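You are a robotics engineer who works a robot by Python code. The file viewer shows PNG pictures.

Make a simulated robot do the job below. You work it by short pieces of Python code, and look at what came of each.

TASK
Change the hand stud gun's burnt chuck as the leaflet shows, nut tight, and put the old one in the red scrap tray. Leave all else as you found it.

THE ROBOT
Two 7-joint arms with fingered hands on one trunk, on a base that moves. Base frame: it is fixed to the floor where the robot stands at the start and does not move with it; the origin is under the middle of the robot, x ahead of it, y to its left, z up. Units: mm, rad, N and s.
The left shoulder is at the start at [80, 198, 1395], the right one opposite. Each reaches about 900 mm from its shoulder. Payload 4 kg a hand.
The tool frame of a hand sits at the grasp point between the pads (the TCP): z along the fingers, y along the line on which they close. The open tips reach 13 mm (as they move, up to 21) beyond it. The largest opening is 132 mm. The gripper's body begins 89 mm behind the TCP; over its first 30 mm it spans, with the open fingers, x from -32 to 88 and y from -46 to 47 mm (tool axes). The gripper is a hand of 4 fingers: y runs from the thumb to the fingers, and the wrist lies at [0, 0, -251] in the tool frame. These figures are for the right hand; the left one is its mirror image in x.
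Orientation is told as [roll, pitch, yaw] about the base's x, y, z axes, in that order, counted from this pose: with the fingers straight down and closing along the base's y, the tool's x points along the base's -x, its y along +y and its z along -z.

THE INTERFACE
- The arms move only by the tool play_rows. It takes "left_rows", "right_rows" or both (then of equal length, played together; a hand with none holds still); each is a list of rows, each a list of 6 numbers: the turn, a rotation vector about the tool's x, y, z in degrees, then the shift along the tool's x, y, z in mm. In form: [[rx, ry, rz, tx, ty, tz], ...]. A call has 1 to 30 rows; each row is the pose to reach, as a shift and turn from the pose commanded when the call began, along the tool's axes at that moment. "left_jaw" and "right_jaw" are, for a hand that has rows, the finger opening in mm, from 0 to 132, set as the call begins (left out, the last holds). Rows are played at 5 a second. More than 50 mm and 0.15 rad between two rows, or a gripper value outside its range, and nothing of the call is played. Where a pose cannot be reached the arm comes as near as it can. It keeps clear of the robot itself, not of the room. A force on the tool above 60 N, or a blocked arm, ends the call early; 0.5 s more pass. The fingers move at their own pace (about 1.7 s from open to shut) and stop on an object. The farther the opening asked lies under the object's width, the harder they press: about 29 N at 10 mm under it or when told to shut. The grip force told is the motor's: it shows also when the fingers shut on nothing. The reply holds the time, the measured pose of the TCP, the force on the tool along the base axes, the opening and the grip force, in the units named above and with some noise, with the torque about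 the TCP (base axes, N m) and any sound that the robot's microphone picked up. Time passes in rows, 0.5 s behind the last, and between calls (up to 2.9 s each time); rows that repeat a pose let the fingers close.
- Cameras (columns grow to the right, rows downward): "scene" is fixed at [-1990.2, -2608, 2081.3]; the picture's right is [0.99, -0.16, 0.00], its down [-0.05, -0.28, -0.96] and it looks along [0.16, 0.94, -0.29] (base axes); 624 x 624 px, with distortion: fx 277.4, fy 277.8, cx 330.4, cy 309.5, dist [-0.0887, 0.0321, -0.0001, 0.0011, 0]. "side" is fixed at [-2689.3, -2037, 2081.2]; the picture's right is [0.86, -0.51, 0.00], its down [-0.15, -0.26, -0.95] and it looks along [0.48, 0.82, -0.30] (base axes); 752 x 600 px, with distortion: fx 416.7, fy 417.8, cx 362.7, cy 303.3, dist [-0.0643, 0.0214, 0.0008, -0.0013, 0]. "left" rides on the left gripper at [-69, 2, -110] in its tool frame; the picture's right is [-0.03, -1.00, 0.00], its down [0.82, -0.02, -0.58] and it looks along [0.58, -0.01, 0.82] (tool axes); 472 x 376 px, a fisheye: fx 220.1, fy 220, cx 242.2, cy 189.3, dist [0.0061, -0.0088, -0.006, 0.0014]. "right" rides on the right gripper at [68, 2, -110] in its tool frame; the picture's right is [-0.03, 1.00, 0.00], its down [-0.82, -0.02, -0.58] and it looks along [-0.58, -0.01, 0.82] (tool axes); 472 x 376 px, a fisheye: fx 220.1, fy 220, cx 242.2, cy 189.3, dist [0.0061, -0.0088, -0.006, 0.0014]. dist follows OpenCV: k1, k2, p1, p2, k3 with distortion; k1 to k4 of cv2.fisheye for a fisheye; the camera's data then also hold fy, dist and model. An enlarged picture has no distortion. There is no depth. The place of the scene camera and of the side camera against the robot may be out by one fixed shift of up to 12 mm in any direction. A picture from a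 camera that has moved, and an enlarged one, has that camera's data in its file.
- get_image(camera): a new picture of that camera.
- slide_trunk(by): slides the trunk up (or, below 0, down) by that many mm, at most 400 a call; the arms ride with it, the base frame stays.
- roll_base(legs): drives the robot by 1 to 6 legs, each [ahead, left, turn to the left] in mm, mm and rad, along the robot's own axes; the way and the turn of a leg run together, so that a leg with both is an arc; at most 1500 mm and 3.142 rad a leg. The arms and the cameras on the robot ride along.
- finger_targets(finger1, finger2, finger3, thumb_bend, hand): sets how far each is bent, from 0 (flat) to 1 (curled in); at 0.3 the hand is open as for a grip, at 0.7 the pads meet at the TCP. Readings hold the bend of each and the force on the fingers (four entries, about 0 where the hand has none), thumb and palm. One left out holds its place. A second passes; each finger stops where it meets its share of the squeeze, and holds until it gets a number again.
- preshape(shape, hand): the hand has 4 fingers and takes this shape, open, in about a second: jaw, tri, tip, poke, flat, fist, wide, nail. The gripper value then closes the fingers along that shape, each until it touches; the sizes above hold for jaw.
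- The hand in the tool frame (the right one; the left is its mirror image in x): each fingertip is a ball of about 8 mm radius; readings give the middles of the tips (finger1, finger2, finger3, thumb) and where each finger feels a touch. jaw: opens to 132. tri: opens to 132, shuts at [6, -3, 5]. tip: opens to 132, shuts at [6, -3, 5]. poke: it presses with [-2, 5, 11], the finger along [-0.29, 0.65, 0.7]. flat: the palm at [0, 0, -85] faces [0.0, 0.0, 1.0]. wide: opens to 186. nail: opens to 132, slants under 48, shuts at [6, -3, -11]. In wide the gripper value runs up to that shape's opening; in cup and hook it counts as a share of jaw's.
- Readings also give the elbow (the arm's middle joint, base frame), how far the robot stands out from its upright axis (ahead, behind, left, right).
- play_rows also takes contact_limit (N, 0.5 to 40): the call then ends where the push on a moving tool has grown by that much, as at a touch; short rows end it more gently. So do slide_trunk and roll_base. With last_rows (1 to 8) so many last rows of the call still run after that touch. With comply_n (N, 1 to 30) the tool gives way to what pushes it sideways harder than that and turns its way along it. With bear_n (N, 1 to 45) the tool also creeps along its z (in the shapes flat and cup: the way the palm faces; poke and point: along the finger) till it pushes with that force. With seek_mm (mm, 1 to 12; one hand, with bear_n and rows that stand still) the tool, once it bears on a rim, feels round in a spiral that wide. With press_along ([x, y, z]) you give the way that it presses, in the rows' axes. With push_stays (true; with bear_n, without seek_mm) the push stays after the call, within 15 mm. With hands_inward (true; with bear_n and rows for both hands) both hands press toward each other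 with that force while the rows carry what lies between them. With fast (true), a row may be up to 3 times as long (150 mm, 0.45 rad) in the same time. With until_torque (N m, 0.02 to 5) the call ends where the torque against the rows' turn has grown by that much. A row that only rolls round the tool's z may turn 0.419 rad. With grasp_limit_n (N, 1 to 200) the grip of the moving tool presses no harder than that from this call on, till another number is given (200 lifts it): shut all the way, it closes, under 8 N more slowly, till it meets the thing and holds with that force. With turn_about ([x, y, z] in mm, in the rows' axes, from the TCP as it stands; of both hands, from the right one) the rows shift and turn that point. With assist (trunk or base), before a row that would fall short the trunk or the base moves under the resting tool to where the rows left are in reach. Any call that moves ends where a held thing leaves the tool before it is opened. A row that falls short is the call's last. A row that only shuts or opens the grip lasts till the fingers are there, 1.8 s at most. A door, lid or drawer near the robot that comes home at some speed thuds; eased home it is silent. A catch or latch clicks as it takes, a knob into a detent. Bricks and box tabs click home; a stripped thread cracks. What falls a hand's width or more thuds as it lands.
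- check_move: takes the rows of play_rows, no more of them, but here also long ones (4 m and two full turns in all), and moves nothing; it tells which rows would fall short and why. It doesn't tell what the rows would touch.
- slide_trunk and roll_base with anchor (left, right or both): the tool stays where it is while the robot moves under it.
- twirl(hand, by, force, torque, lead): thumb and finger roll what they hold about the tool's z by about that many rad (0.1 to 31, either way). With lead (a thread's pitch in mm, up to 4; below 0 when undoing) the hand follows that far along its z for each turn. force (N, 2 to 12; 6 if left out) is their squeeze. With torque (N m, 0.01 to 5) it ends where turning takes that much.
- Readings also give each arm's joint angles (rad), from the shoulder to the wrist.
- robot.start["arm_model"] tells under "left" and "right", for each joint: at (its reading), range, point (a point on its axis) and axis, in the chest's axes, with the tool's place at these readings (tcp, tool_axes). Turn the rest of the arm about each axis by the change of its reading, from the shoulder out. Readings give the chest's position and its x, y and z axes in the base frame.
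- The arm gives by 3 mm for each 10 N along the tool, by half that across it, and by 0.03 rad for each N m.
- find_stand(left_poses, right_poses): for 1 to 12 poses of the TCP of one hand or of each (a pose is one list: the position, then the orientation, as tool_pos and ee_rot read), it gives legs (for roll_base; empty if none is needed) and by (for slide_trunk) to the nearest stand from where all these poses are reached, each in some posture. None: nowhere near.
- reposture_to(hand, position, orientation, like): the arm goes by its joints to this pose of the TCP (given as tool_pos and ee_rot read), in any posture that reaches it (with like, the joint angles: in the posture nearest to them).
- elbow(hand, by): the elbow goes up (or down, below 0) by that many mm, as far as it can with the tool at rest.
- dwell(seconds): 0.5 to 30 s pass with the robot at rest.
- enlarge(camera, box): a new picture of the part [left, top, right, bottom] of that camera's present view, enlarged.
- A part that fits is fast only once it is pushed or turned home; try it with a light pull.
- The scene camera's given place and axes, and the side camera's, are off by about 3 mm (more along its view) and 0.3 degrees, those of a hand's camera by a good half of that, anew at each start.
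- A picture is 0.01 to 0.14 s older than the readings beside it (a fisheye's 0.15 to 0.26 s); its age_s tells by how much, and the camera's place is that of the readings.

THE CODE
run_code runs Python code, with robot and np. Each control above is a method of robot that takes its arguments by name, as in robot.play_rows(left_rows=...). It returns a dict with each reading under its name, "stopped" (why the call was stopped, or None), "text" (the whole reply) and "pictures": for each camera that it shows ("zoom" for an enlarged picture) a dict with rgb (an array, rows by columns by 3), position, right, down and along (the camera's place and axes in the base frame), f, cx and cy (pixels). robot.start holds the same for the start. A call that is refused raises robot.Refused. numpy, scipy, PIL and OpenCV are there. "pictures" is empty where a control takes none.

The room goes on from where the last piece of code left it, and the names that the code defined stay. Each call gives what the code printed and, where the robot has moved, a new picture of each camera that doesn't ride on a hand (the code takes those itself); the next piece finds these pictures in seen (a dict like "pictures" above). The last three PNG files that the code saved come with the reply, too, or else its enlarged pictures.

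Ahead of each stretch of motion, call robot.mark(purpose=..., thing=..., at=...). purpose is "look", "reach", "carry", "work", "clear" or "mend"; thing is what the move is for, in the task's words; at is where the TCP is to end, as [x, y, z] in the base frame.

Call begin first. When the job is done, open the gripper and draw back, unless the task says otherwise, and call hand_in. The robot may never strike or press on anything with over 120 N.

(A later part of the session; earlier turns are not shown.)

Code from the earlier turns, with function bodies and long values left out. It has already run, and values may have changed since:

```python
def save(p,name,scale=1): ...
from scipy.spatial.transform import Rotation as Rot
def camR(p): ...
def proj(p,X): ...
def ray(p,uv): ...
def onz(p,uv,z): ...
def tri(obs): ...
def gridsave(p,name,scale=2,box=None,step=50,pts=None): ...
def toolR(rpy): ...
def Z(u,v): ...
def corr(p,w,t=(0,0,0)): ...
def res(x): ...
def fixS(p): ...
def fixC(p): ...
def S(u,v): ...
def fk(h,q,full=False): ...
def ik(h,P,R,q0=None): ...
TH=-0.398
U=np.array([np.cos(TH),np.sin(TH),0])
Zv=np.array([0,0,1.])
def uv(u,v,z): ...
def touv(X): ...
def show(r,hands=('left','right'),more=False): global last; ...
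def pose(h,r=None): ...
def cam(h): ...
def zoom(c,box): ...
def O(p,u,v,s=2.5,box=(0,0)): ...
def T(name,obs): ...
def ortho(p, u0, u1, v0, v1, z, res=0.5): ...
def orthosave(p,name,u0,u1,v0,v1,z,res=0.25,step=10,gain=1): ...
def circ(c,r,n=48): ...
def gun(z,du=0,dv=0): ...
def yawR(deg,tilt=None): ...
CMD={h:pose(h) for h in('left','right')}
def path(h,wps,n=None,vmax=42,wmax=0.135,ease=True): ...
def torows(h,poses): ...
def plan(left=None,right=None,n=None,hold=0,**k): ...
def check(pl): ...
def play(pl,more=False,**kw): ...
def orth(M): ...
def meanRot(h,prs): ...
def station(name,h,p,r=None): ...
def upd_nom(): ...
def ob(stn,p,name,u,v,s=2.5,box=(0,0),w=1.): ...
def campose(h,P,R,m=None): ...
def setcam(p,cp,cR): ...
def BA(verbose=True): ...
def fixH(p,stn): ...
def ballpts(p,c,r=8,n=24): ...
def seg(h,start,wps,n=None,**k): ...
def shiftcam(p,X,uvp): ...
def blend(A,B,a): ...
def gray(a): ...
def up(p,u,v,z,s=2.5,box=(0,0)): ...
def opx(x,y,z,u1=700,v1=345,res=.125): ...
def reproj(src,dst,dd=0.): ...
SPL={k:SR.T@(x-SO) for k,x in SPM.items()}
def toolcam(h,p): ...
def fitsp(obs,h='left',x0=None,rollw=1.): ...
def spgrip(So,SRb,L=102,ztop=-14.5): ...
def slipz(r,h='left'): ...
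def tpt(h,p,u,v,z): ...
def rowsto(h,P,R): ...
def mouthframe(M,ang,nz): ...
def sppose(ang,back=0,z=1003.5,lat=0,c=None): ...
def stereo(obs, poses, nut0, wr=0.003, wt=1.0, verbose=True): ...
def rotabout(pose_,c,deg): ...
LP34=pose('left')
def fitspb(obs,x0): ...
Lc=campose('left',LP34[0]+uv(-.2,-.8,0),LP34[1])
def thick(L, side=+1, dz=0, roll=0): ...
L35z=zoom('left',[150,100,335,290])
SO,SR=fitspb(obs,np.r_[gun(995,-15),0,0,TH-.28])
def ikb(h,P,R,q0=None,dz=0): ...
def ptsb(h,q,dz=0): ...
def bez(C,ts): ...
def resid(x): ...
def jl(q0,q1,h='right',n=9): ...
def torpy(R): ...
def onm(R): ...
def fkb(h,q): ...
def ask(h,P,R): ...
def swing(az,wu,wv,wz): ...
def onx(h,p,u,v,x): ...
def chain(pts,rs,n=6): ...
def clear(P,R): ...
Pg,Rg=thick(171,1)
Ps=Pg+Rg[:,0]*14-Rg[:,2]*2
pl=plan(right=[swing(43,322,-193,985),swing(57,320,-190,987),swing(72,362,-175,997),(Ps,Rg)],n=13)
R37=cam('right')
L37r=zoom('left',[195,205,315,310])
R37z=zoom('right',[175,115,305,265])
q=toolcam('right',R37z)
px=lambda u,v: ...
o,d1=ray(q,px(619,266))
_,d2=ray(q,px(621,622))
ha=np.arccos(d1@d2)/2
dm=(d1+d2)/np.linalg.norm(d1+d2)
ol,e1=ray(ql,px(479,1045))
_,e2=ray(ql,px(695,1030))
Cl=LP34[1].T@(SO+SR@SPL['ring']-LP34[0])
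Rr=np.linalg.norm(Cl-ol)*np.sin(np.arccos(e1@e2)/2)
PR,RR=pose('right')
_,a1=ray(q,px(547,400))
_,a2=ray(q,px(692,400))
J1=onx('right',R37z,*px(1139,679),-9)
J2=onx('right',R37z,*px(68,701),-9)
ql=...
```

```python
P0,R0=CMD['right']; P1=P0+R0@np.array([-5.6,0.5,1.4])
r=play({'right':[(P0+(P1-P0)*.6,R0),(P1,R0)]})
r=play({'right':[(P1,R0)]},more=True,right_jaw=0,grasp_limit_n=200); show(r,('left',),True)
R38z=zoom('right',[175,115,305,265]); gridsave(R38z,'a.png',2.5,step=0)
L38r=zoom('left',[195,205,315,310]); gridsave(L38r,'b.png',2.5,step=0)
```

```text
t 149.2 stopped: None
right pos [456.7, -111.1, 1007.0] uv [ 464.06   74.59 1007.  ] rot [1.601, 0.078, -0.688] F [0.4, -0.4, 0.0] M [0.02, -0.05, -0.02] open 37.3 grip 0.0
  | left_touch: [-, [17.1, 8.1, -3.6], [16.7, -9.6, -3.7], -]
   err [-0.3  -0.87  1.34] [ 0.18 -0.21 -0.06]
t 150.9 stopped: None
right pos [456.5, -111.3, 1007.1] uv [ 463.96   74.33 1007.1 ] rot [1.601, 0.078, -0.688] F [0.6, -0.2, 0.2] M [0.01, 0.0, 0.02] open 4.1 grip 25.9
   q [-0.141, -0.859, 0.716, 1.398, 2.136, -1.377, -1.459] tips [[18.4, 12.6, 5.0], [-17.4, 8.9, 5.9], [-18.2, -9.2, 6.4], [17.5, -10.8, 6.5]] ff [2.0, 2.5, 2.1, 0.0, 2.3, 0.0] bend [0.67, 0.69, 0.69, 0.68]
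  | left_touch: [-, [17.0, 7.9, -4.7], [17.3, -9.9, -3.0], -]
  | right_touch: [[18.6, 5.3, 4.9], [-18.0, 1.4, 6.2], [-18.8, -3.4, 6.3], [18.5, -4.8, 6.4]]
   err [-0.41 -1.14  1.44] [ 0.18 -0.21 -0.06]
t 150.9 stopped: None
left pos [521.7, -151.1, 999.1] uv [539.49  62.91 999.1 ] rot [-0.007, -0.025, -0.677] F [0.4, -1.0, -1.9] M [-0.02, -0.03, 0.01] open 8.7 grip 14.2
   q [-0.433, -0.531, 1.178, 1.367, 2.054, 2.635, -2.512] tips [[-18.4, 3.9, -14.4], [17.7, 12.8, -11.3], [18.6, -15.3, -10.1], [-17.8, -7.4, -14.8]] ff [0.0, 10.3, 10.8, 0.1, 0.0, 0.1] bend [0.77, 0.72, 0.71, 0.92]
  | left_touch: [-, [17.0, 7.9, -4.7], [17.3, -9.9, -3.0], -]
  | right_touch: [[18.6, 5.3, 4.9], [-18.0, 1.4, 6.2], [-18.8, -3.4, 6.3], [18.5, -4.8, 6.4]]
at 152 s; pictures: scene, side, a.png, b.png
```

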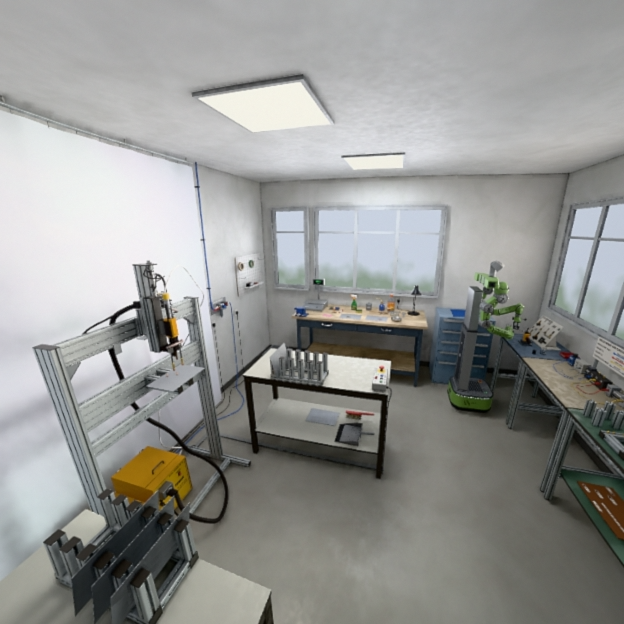

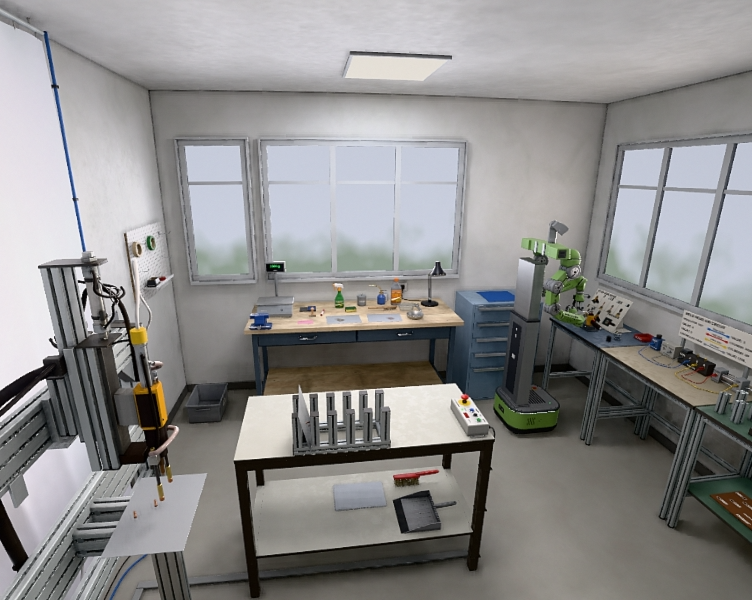

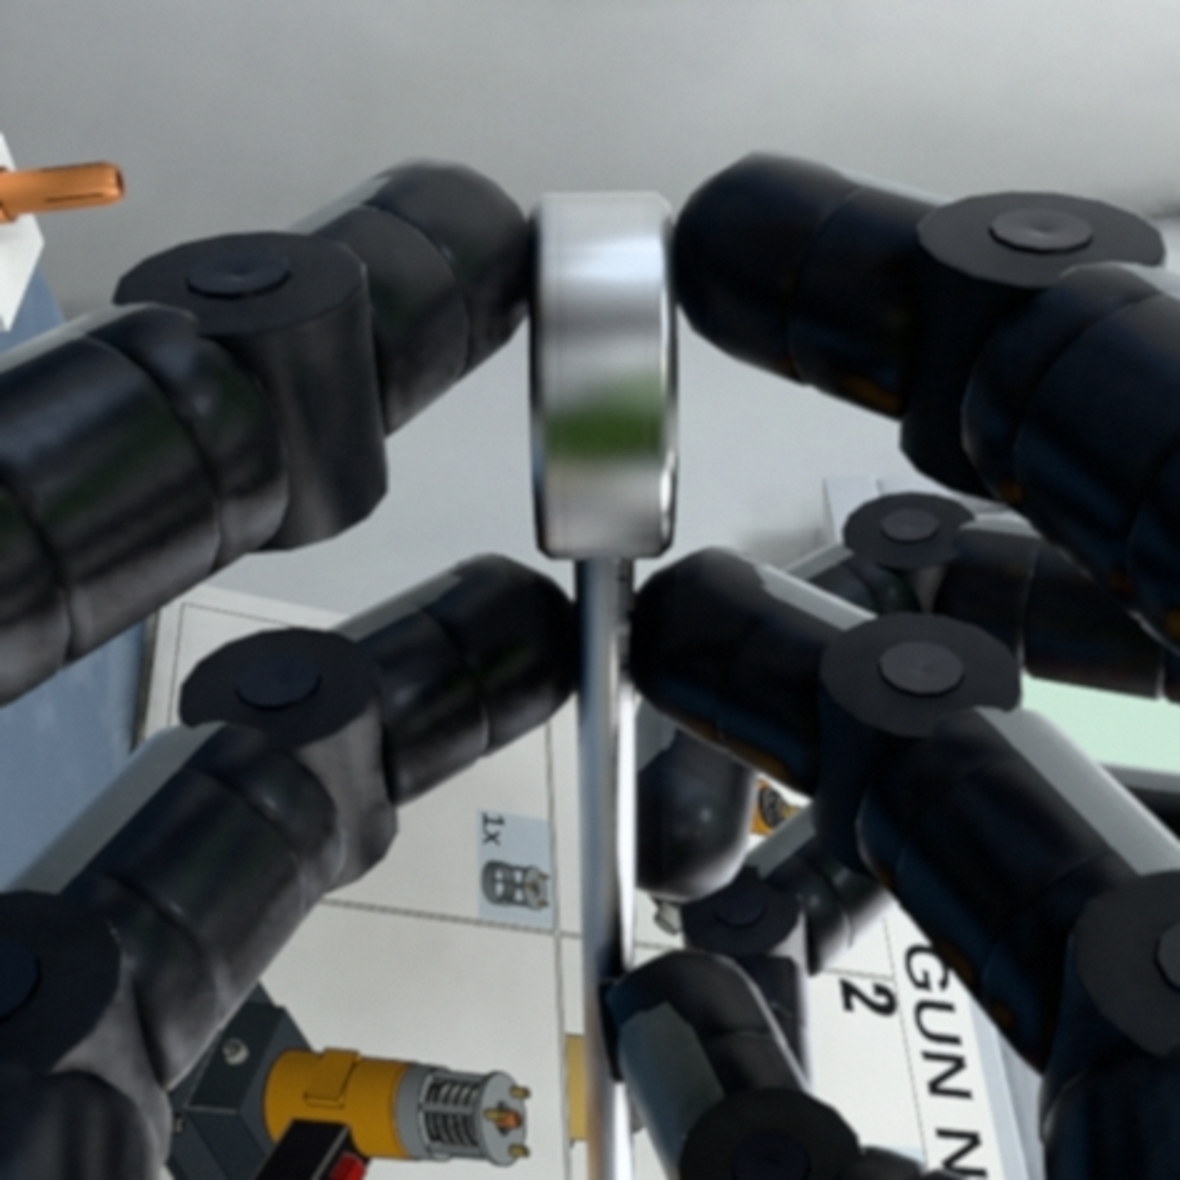

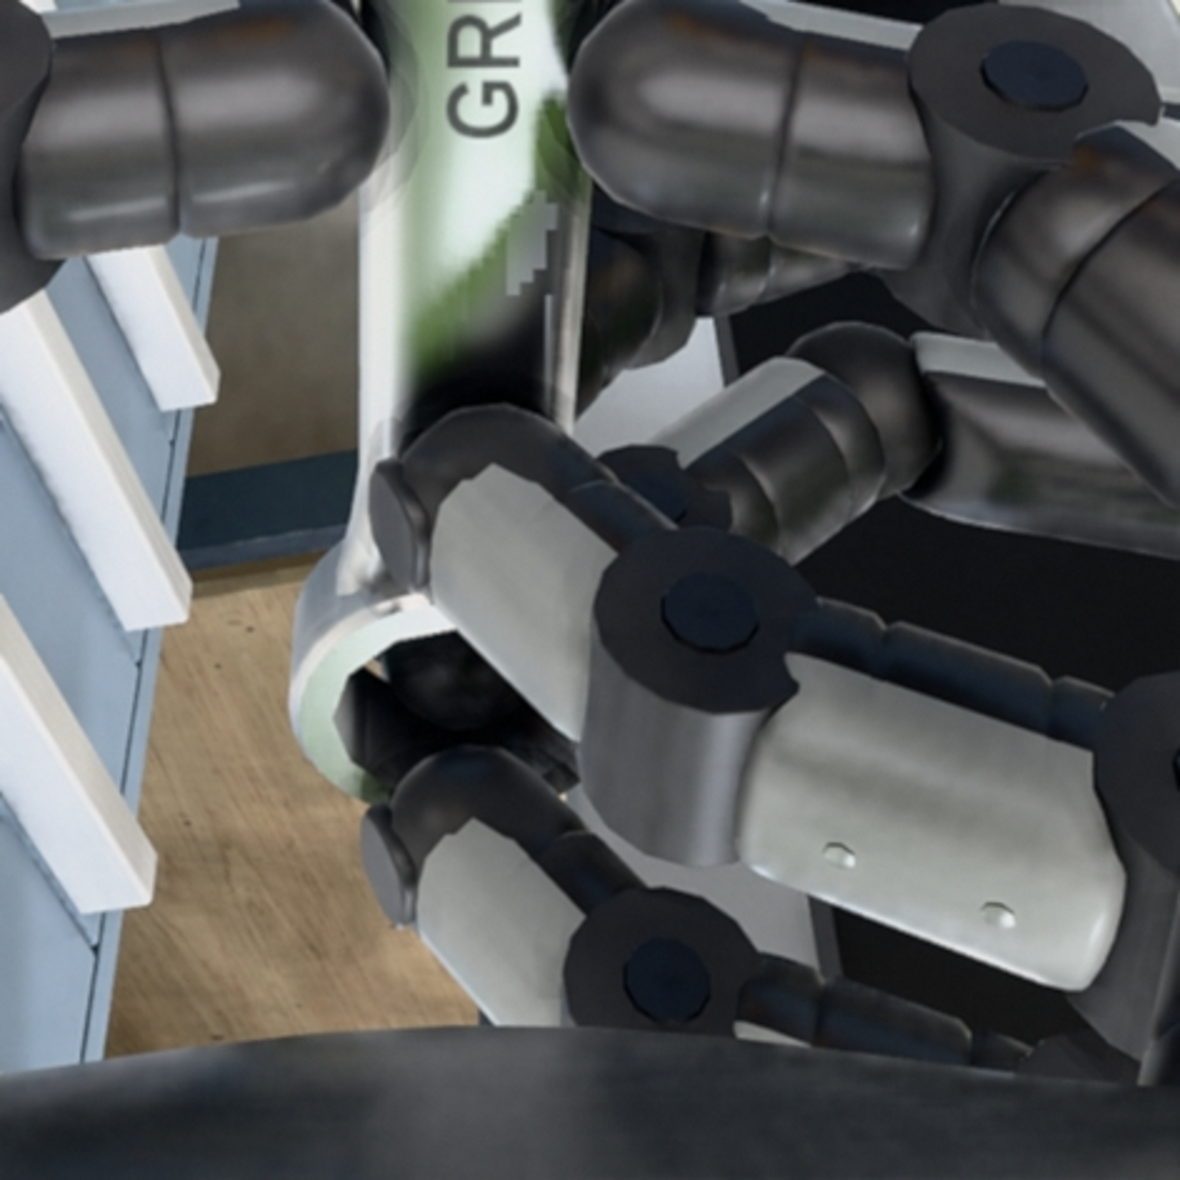

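```python
def ringc(p,a,b):
    q=toolcam('right',p); o,d1=ray(q,px(*a)); _,d2=ray(q,px(*b)); ha=np.arccos(d1@d2)/2; dm=(d1+d2)/np.linalg.norm(d1+d2); return o+dm*14.66/np.sin(ha)
print(ringc(R38z,(603,193),(603,557)))
CMD['left']=(LP34[0]*.5+pose('left')[0]*.5,pose('left')[1])
robot.mark(purpose='clear',thing='spanner: left hand lets go',at=[float(x) for x in uv(590,50,1075)])
r=play({'left':[CMD['left']]},more=True,left_jaw=30); show(r,('right',),True)
R39z=zoom('right',[175,115,305,265]); gridsave(R39z,'a.png',2.5,step=0)
```

```text
[ 6.72 -0.25  6.54]
t 153.9 stopped: None
left pos [521.4, -152.7, 999.3] uv [539.83  61.32 999.3 ] rot [-0.007, -0.025, -0.675] F [0.0, 0.0, -0.5] M [0.01, -0.01, -0.02] open 28.7 grip 0.1
   q [-0.433, -0.532, 1.178, 1.368, 2.054, 2.635, -2.512] tips [[-18.6, 22.8, -10.5], [17.3, 23.5, -10.7], [17.8, -22.9, -10.9], [-17.7, -23.0, -10.0]] ff [0.1, 0.0, 0.0, 0.0, 0.0, 0.0] bend [0.66, 0.66, 0.66, 0.5]
  | right_touch: [[19.1, 5.9, 4.6], [-19.1, 2.7, 3.6], [-19.3, -3.0, 3.6], [19.6, -5.5, 3.6]]
   err [-0.   -1.03  0.2 ] [-0.   -0.    0.11]
t 153.9 stopped: None
right pos [456.6, -111.2, 1007.0] uv [ 464.01   74.46 1007.  ] rot [1.601, 0.077, -0.688] F [0.4, 0.5, 0.0] M [-0.06, -0.06, -0.05] open 4.2 grip 29.3
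   q [-0.143, -0.859, 0.716, 1.398, 2.136, -1.377, -1.461] tips [[18.2, 10.2, 4.5], [-18.6, 6.9, 4.0], [-17.6, -6.6, 4.3], [18.9, -9.3, 5.1]] ff [26.6, 26.2, 25.9, 0.0, 28.9, 0.0] bend [0.69, 0.71, 0.71, 0.69]
  | right_touch: [[19.1, 5.9, 4.6], [-19.1, 2.7, 3.6], [-19.3, -3.0, 3.6], [19.6, -5.5, 3.6]]
at 154 s; pictures: scene, side, a.png
```

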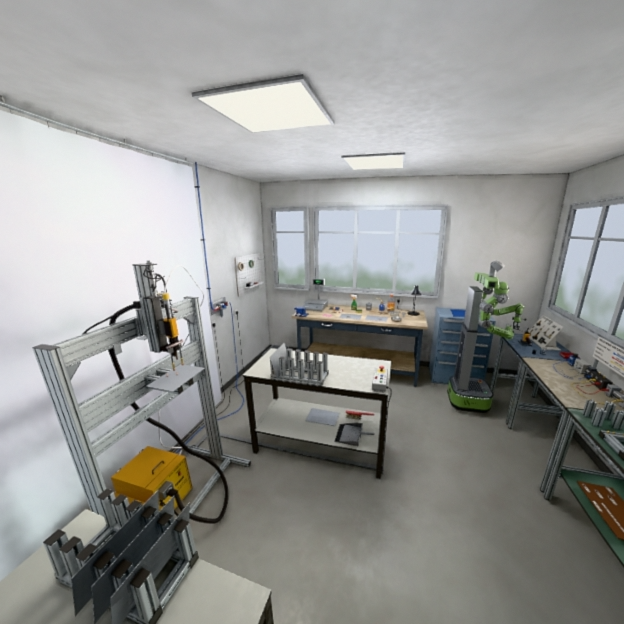

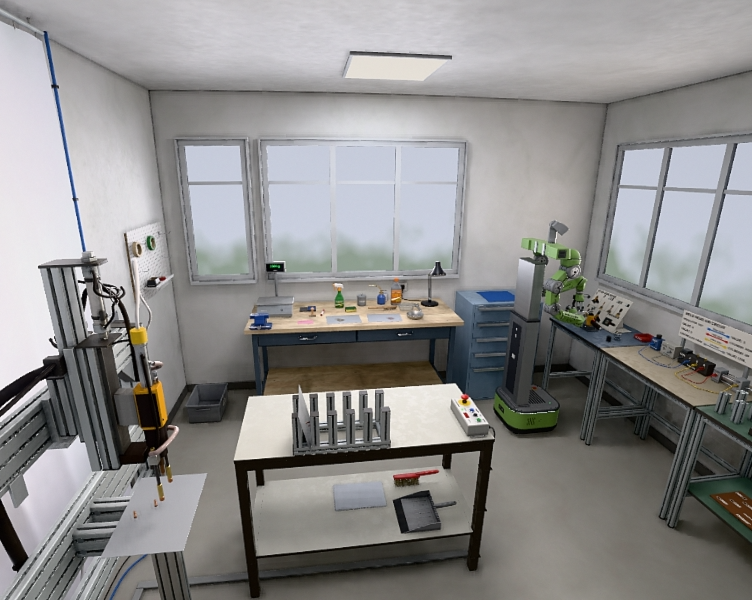

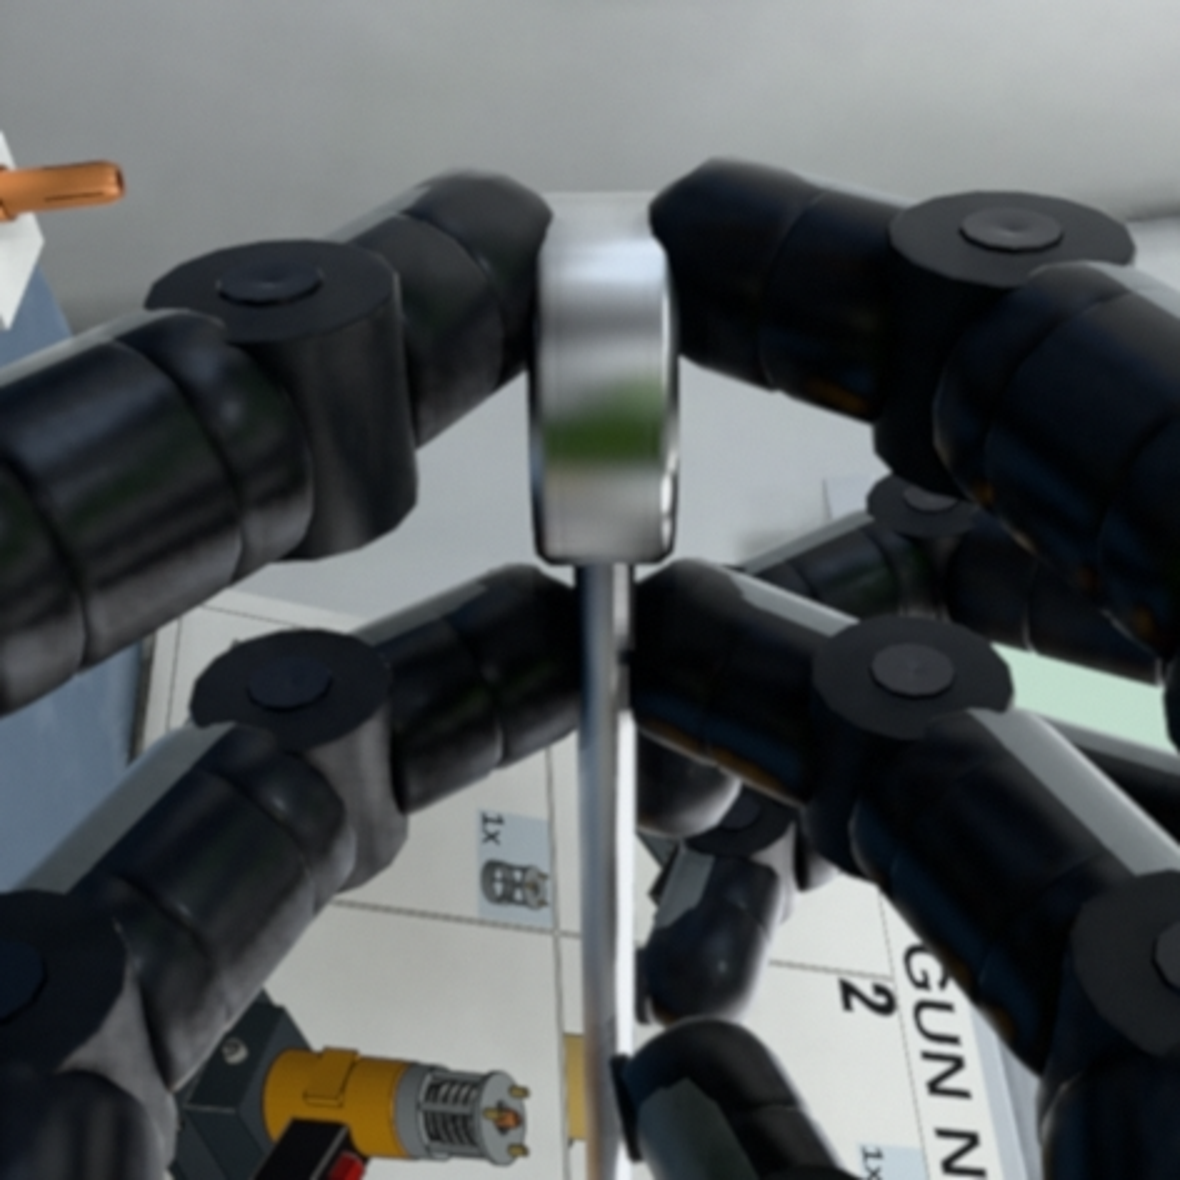

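```python
PR,RR=pose('right'); 
Rmb=SR@Rot.from_euler('z',np.radians(14.5)).as_matrix(); Pmb=SO+SR@np.array([0.5,0.4,-3.7])
off=np.array([6.7,-0.25,5.7])-RR.T@(SO+SR@np.array([-186.1,-3.66,-3.4])-PR); print('ring offset',off)
MO=RR.T@(Pmb-PR)+off*0.5; MR=RR.T@Rmb; print(MO,MR)
P0,R0=CMD['right']; print(touv(P0+R0@MO))
NA=-0.3
dd=Rmb[:,0]
w1=(P0-U*6+Zv*0.5,R0); w2=blend((P0-U*12+Zv*1.5,R0),sppose(NA,27,1002.5),0.15); w3=sppose(NA,27,1002.5)
PL,RL=CMD['left']
pl=plan(left=[(PL+Zv*30+U*6,RL),(uv(588,51,1072),yawR(-16))],right=[w1,w2,w3],n=9)
for P,R in pl['right']: print(touv(P+R@MO))
check(pl)
```

```text
ring offset [ 0.15  1.83 -0.85]
[-179.97   -1.84   10.31] [[-0.97  0.25 -0.  ]
 [-0.   -0.    1.  ]
 [ 0.25  0.97  0.  ]]
[639.15  34.25 989.9 ]
[637.86  34.25 990.01]
[634.    34.25 990.33]
[629.07  34.17 991.97]
[626.98  33.75 994.51]
[626.74  33.48 996.97]
[626.66  33.08 999.16]
[ 626.72   32.54 1001.02]
[ 626.85   32.03 1002.17]
[ 626.9    31.84 1002.5 ]
9 rows: every row is in reach
left fingertips at the last pose, as now bent (base frame): [[590.0, -174.0, 1083.0], [562.0, -151.0, 1083.0], [533.0, -187.0, 1083.0], [562.0, -210.0, 1082.0]]
right fingertips at the last pose, as now bent (base frame): [[430.0, -98.0, 1015.0], [458.0, -120.0, 1011.0], [458.0, -120.0, 997.0], [430.0, -97.0, 995.0]]
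at 154 s; pictures: scene, side
```

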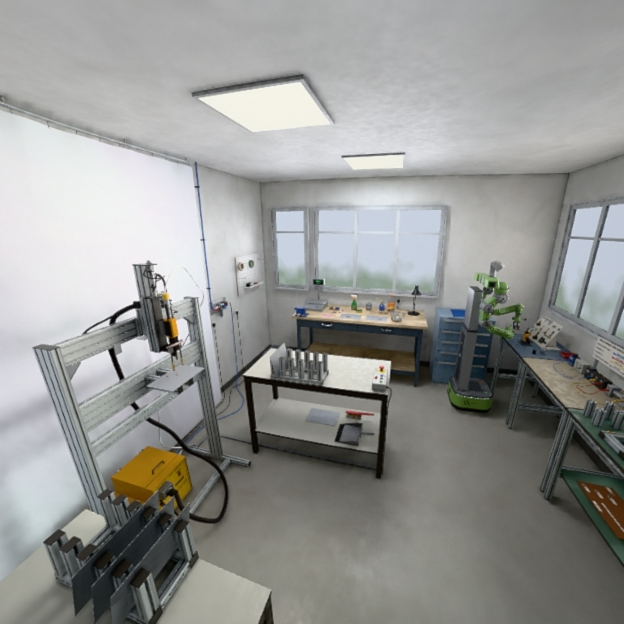

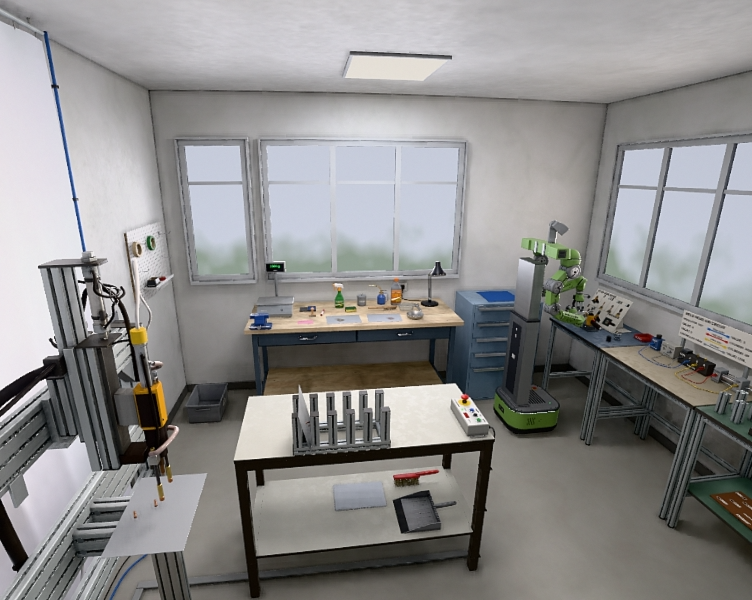

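```python
robot.mark(purpose='carry',thing='spanner to the chuck nut',at=[float(x) for x in pl['right'][-1][0]])
r=play(pl,more=True)
L40=cam('left'); q=proj(L40,gun(1005,-18))[0]; print(q)
L40z=zoom('left',[q[0]-45,max(0,q[1]-45),q[0]+45,q[1]+45]); gridsave(L40z,'a.png',2.5,step=0)
R40z=zoom('right',[205,255,285,325]); gridsave(R40z,'b.png',2,step=0)
S40=zoom('side',[575,295,605,325]); gridsave(S40,'c.png',1.3,step=0)
```

```text
t 156.0 stopped: None
left pos [562.3, -180.7, 1071.2] uv [ 588.38   51.36 1071.2 ] rot [0.001, -0.003, -0.676] F [0.4, -0.9, -0.3] M [0.05, 0.01, -0.01] open 28.7 grip 0.0
   q [-0.408, -0.41, 1.553, 0.88, 1.972, 2.721, -2.611] tips [[-18.6, 22.8, -10.5], [17.3, 23.5, -10.7], [17.8, -22.9, -10.9], [-17.7, -23.0, -10.0]] ff [0.1, 0.1, 0.1, 0.0, 0.0, 0.1] bend [0.66, 0.66, 0.66, 0.5]
right pos [442.1, -111.4, 1003.9] uv [ 450.72   68.65 1003.9 ] rot [1.574, 0.004, -0.659] F [0.5, 1.2, -0.5] M [0.07, 0.12, 0.0] open 4.3 grip 29.3
   q [-0.091, -0.846, 0.646, 1.463, 2.108, -1.463, -1.475] tips [[18.2, 10.2, 4.5], [-18.6, 6.9, 4.0], [-18.5, -8.3, 4.2], [18.9, -9.3, 5.1]] ff [28.3, 24.2, 28.5, 0.0, 27.0, 0.1] bend [0.69, 0.71, 0.7, 0.69]
  | right_touch: [[19.7, 6.2, 3.8], [-17.5, 2.3, 4.8], [-18.9, -3.3, 4.8], [20.3, -4.1, 3.6]]
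   err [ 0.38  0.36 -0.8 ] [-0.06 -0.17  0.07]
   err [ 0.43  0.7  -0.05] [ 0.14  0.32 -0.11]
[251.86  75.42]
at 156 s; pictures: scene, side, a.png, b.png, c.png
```

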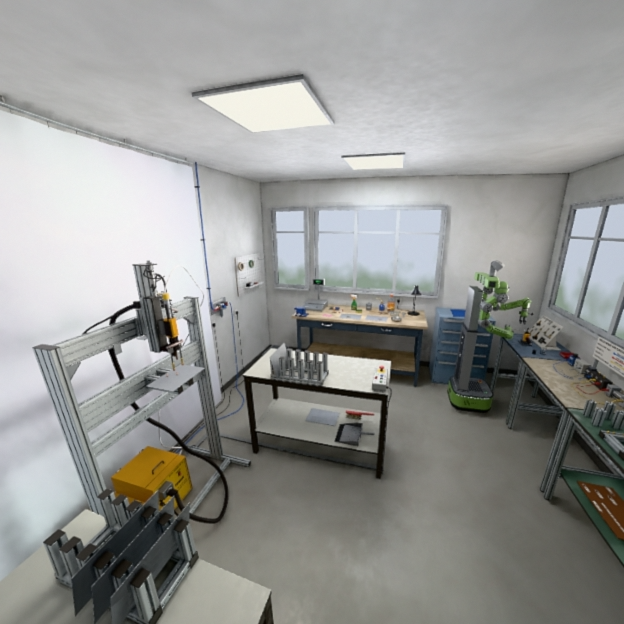

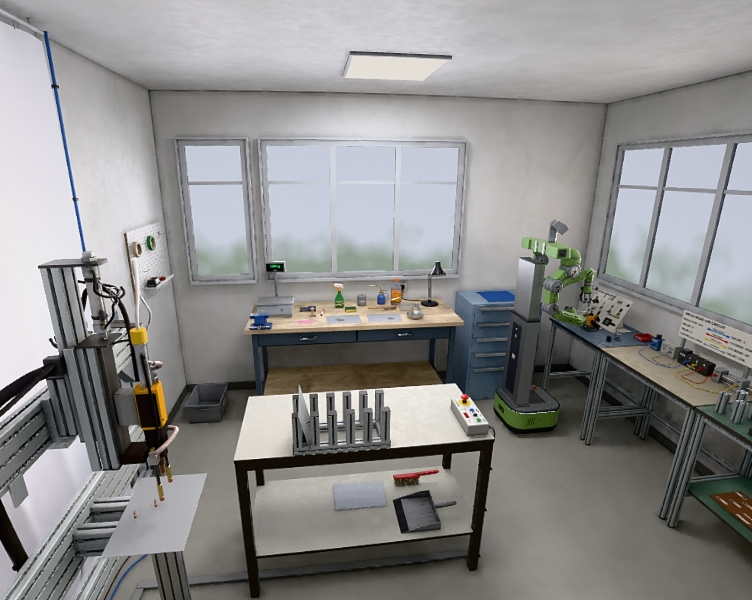

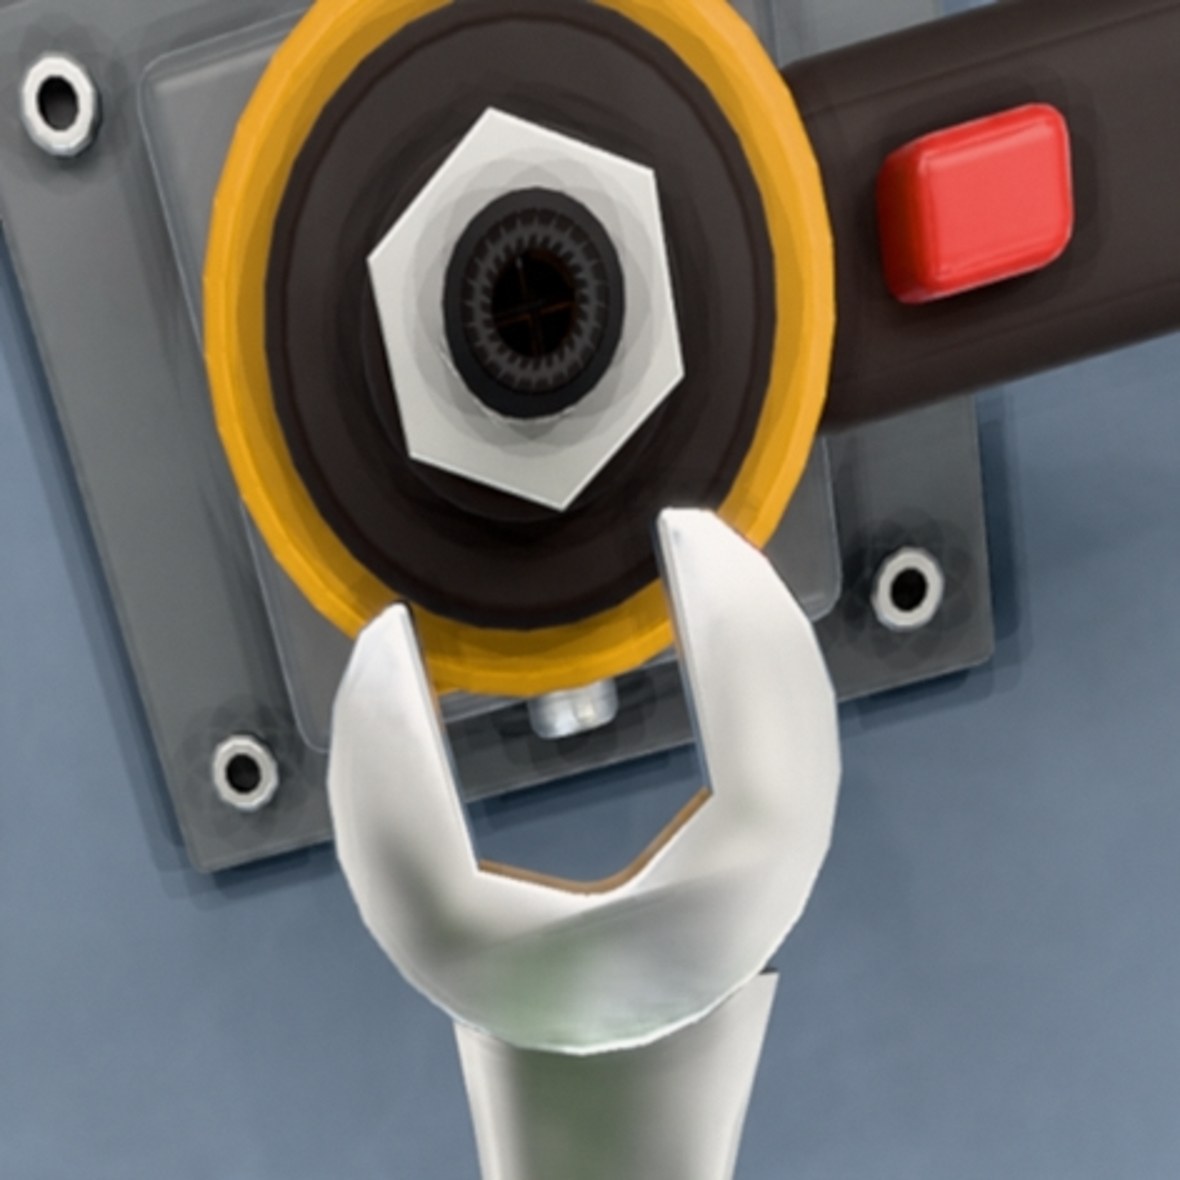

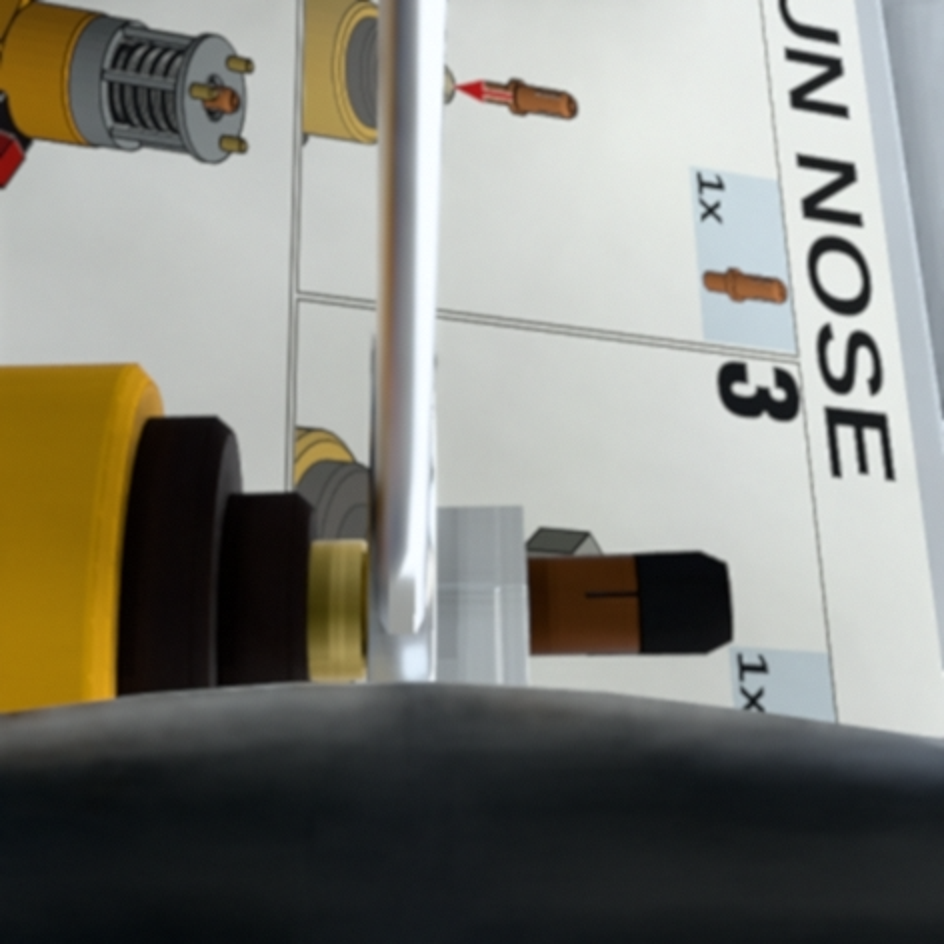

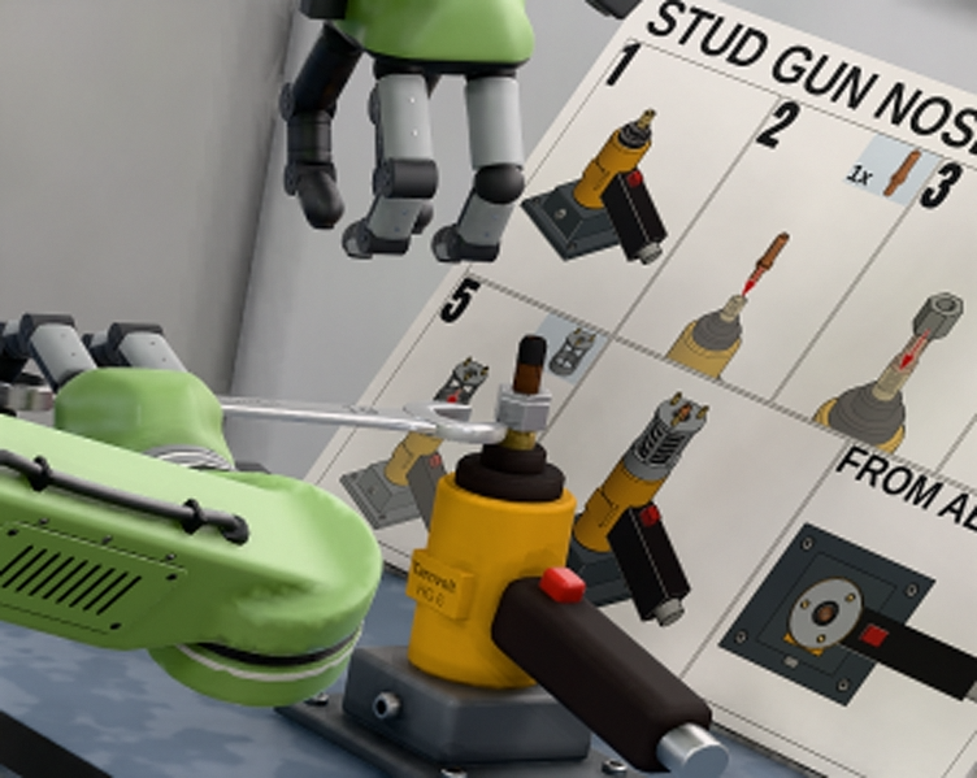

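```python
def hexfit(p,pts,z):
    X=np.array([touv(onz(p,px(*a),z))[:2] for a in pts]); c=X.mean(0); d=X-c; ang=np.degrees(np.angle(np.sum((d[:,0]+1j*d[:,1])**6))/6)
    return c,ang,np.linalg.norm(d,axis=1).mean()
def mouthfit(p,jB,tB,jA,tA,z):
    jB,tB,jA,tA=[touv(onz(p,px(*a),z))[:2] for a in(jB,tB,jA,tA)]
    a1,a2=[np.degrees(np.arctan2(*(b-a)[::-1])) for a,b in((jB,tB),(jA,tA))]; a3=np.degrees(np.arctan2(*(jB-jA)[::-1]))-90
    print('angles',a1,a2,a3,'gap',np.linalg.norm(jB-jA),'tipgap',np.linalg.norm(tB-tA),'tips mid',(tB+tA)/2)
    ang=(a1+a2+a3)/3; d=np.array([np.cos(np.radians(ang)),np.sin(np.radians(ang))]); return (jB+jA)/2+5.45*d,ang
nc,na,nr=hexfit(L40z,[(490,107),(653,171),(684,376),(561,510),(410,457),(367,261)],1011.5); print(nc,na,nr)
mc,ma=mouthfit(L40z,(479,870),(405,606),(713,793),(663,513),1002.6); print(mc,ma)
print(touv(CMD['right'][0]+CMD['right'][1]@MO))
```

```text
[658.63  29.87] -0.8068294746877641 11.160566939678025
angles 2.7044493652928354 0.5514200752448243 2.371195836710342 gap 19.44825519848507 tipgap 20.172843357907258 tips mid [644.67  32.67]
[630.88  32.3 ] 1.875688425749334
[ 626.9    31.84 1002.5 ]
at 156 s; pictures: none, as the robot has not moved
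```

```python
def setmouth(mc,ma,nc,na,zmid,zgrip,NAref):
    global MO,MR
    dth=np.radians(NAref-na); d=mc-nc; d=np.array([d[0]*np.cos(dth)-d[1]*np.sin(dth),d[0]*np.sin(dth)+d[1]*np.cos(dth)])
    P0,R0=CMD['right']; Pm=gun(zmid,*d); sh=np.radians(ma-14.5)+dth+TH
    Rm=Rot.from_euler('z',sh).as_matrix()@Rot.from_euler('y',np.arctan2(zgrip-zmid,180)).as_matrix()@Rot.from_euler('z',np.radians(14.5)).as_matrix()
    MO=R0.T@(Pm-P0); MR=R0.T@Rm; print('MO',MO); print(MR)
setmouth(mc,ma,nc,na,999.3,1003.6,NA)
pl=plan(right=[sppose(NA,24.5,1002.5)],n=3); check(pl); print(touv(pl['right'][-1][0]))
r=play(pl,more=True)
box40=[207,30,297,120]
L41z=zoom('left',box40); gridsave(L41z,'a.png',2.5,step=0)
R41z=zoom('right',[205,255,285,325]); gridsave(R41z,'b.png',2,step=0)
```

```text
MO [-178.69   -5.05   12.08]
[[-0.95  0.3  -0.03]
 [-0.03  0.    1.  ]
 [ 0.3   0.96  0.01]]
3 rows: every row is in reach
right fingertips at the last pose, as now bent (base frame): [[437.0, -93.0, 1013.0], [465.0, -117.0, 1010.0], [465.0, -117.0, 995.0], [438.0, -93.0, 993.0]]
[ 455.29   74.1  1002.87]
t 157.2 stopped: None
right pos [448.5, -110.0, 1002.6] uv [ 456.08   72.43 1002.6 ] rot [1.575, -0.021, -0.704] F [-0.1, 0.4, 0.8] M [0.09, 0.13, 0.02] open 4.3 grip 29.1
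   q [-0.152, -0.848, 0.634, 1.471, 2.105, -1.339, -1.564] tips [[18.2, 10.2, 4.5], [-18.6, 6.9, 4.0], [-18.5, -8.3, 4.2], [18.1, -8.6, 4.5]] ff [28.1, 24.2, 28.4, 0.0, 26.9, 0.0] bend [0.69, 0.71, 0.7, 0.69]
  | right_touch: [[20.0, 5.7, 4.1], [-17.7, 1.0, 3.9], [-18.8, -3.2, 5.3], [19.2, -5.0, 4.1]]
   err [ 0.79 -1.68 -0.27] [ 0.1   0.27 -0.01]
at 157 s; pictures: scene, side, a.png, b.png
```

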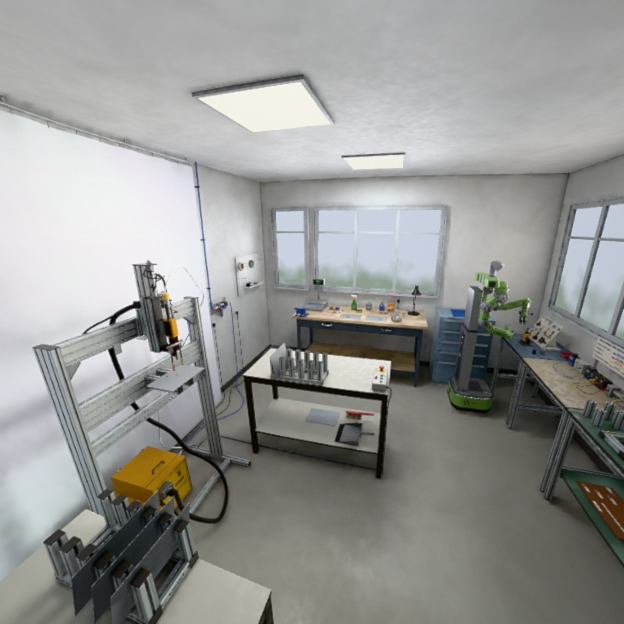

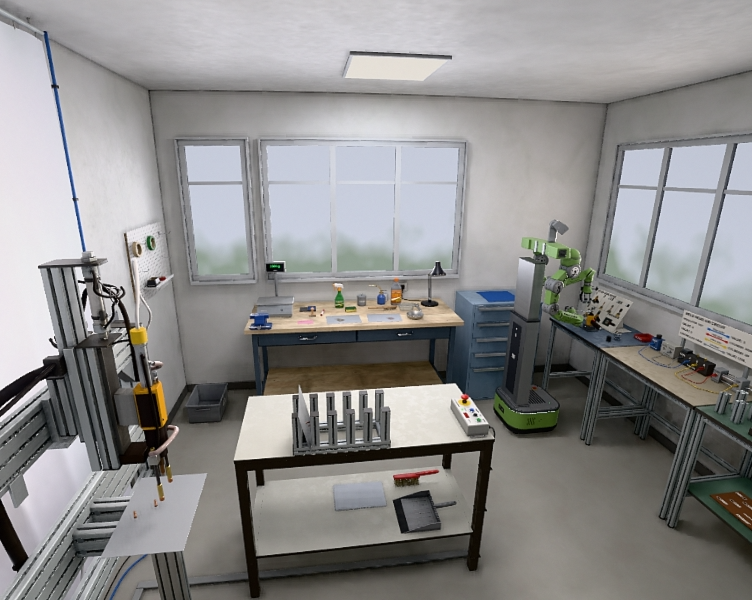

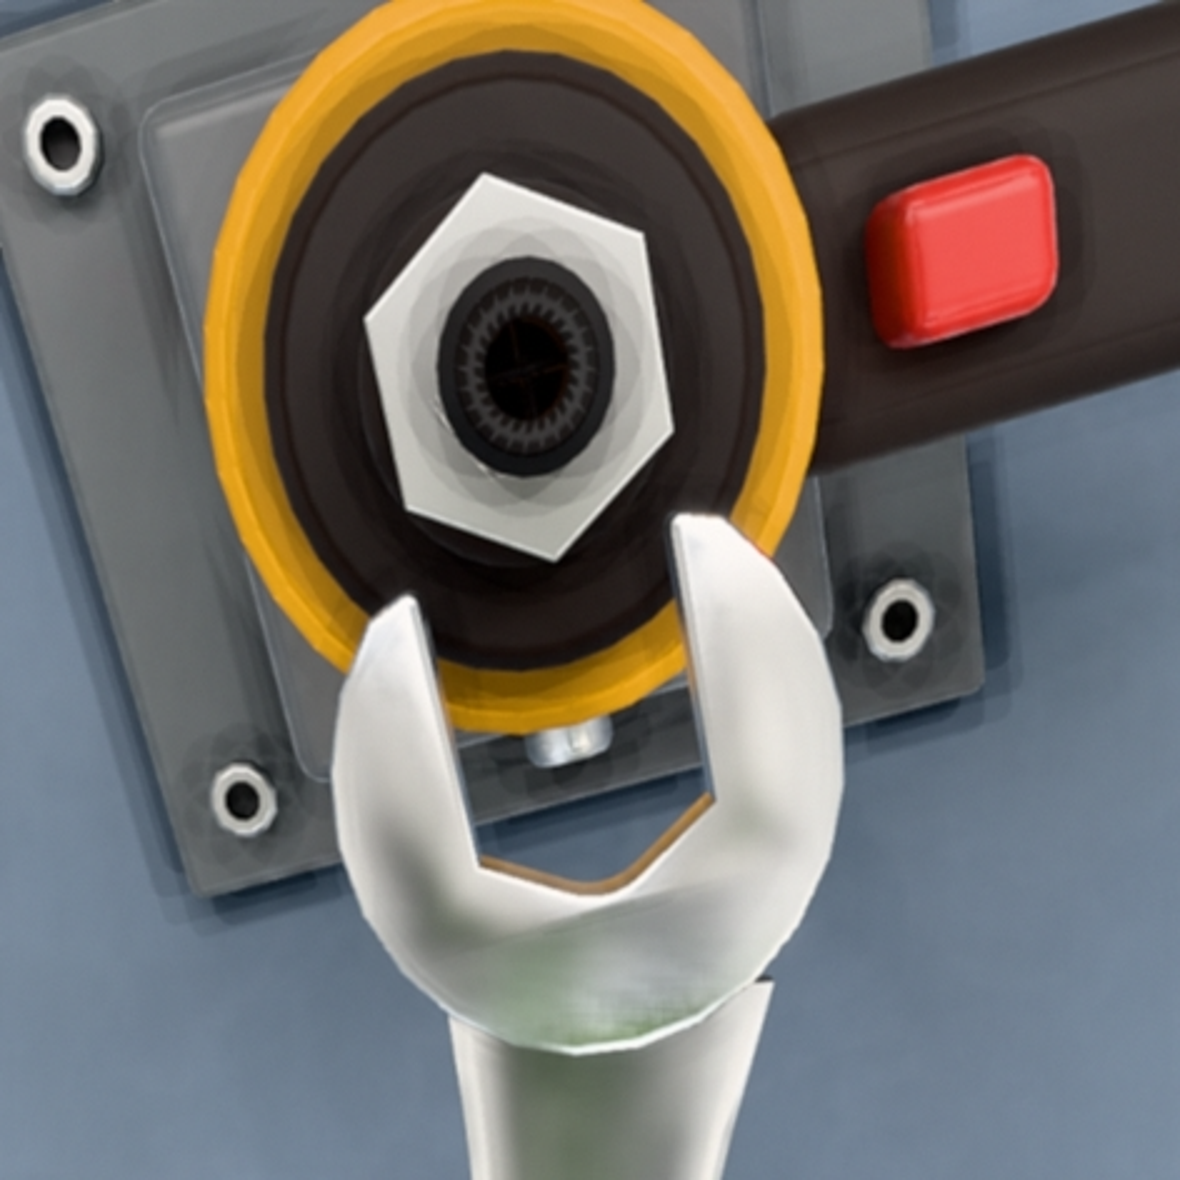

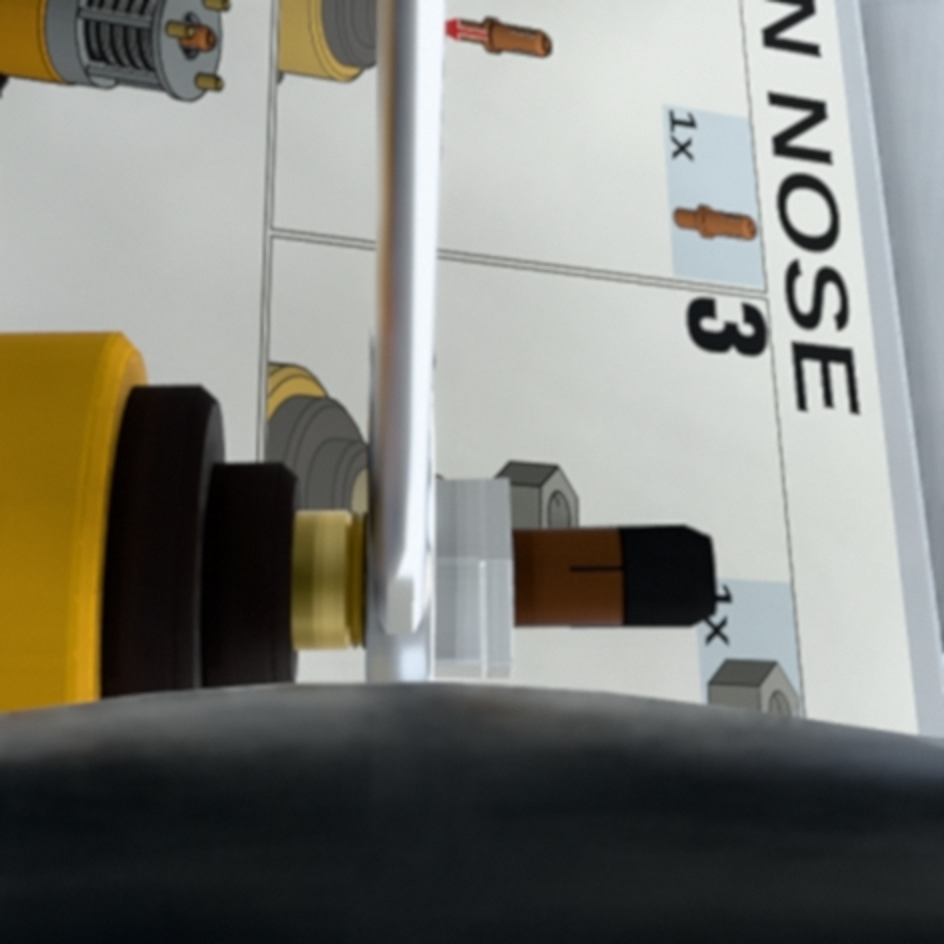

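```python
L41z=zoom('left',box40); gridsave(L41z,'a.png',2.5,step=0)
R41z=zoom('right',[222,280,272,315]); gridsave(R41z,'b.png',2.5,step=0)
```

```text
at 157 s; pictures: a.png, b.png
```

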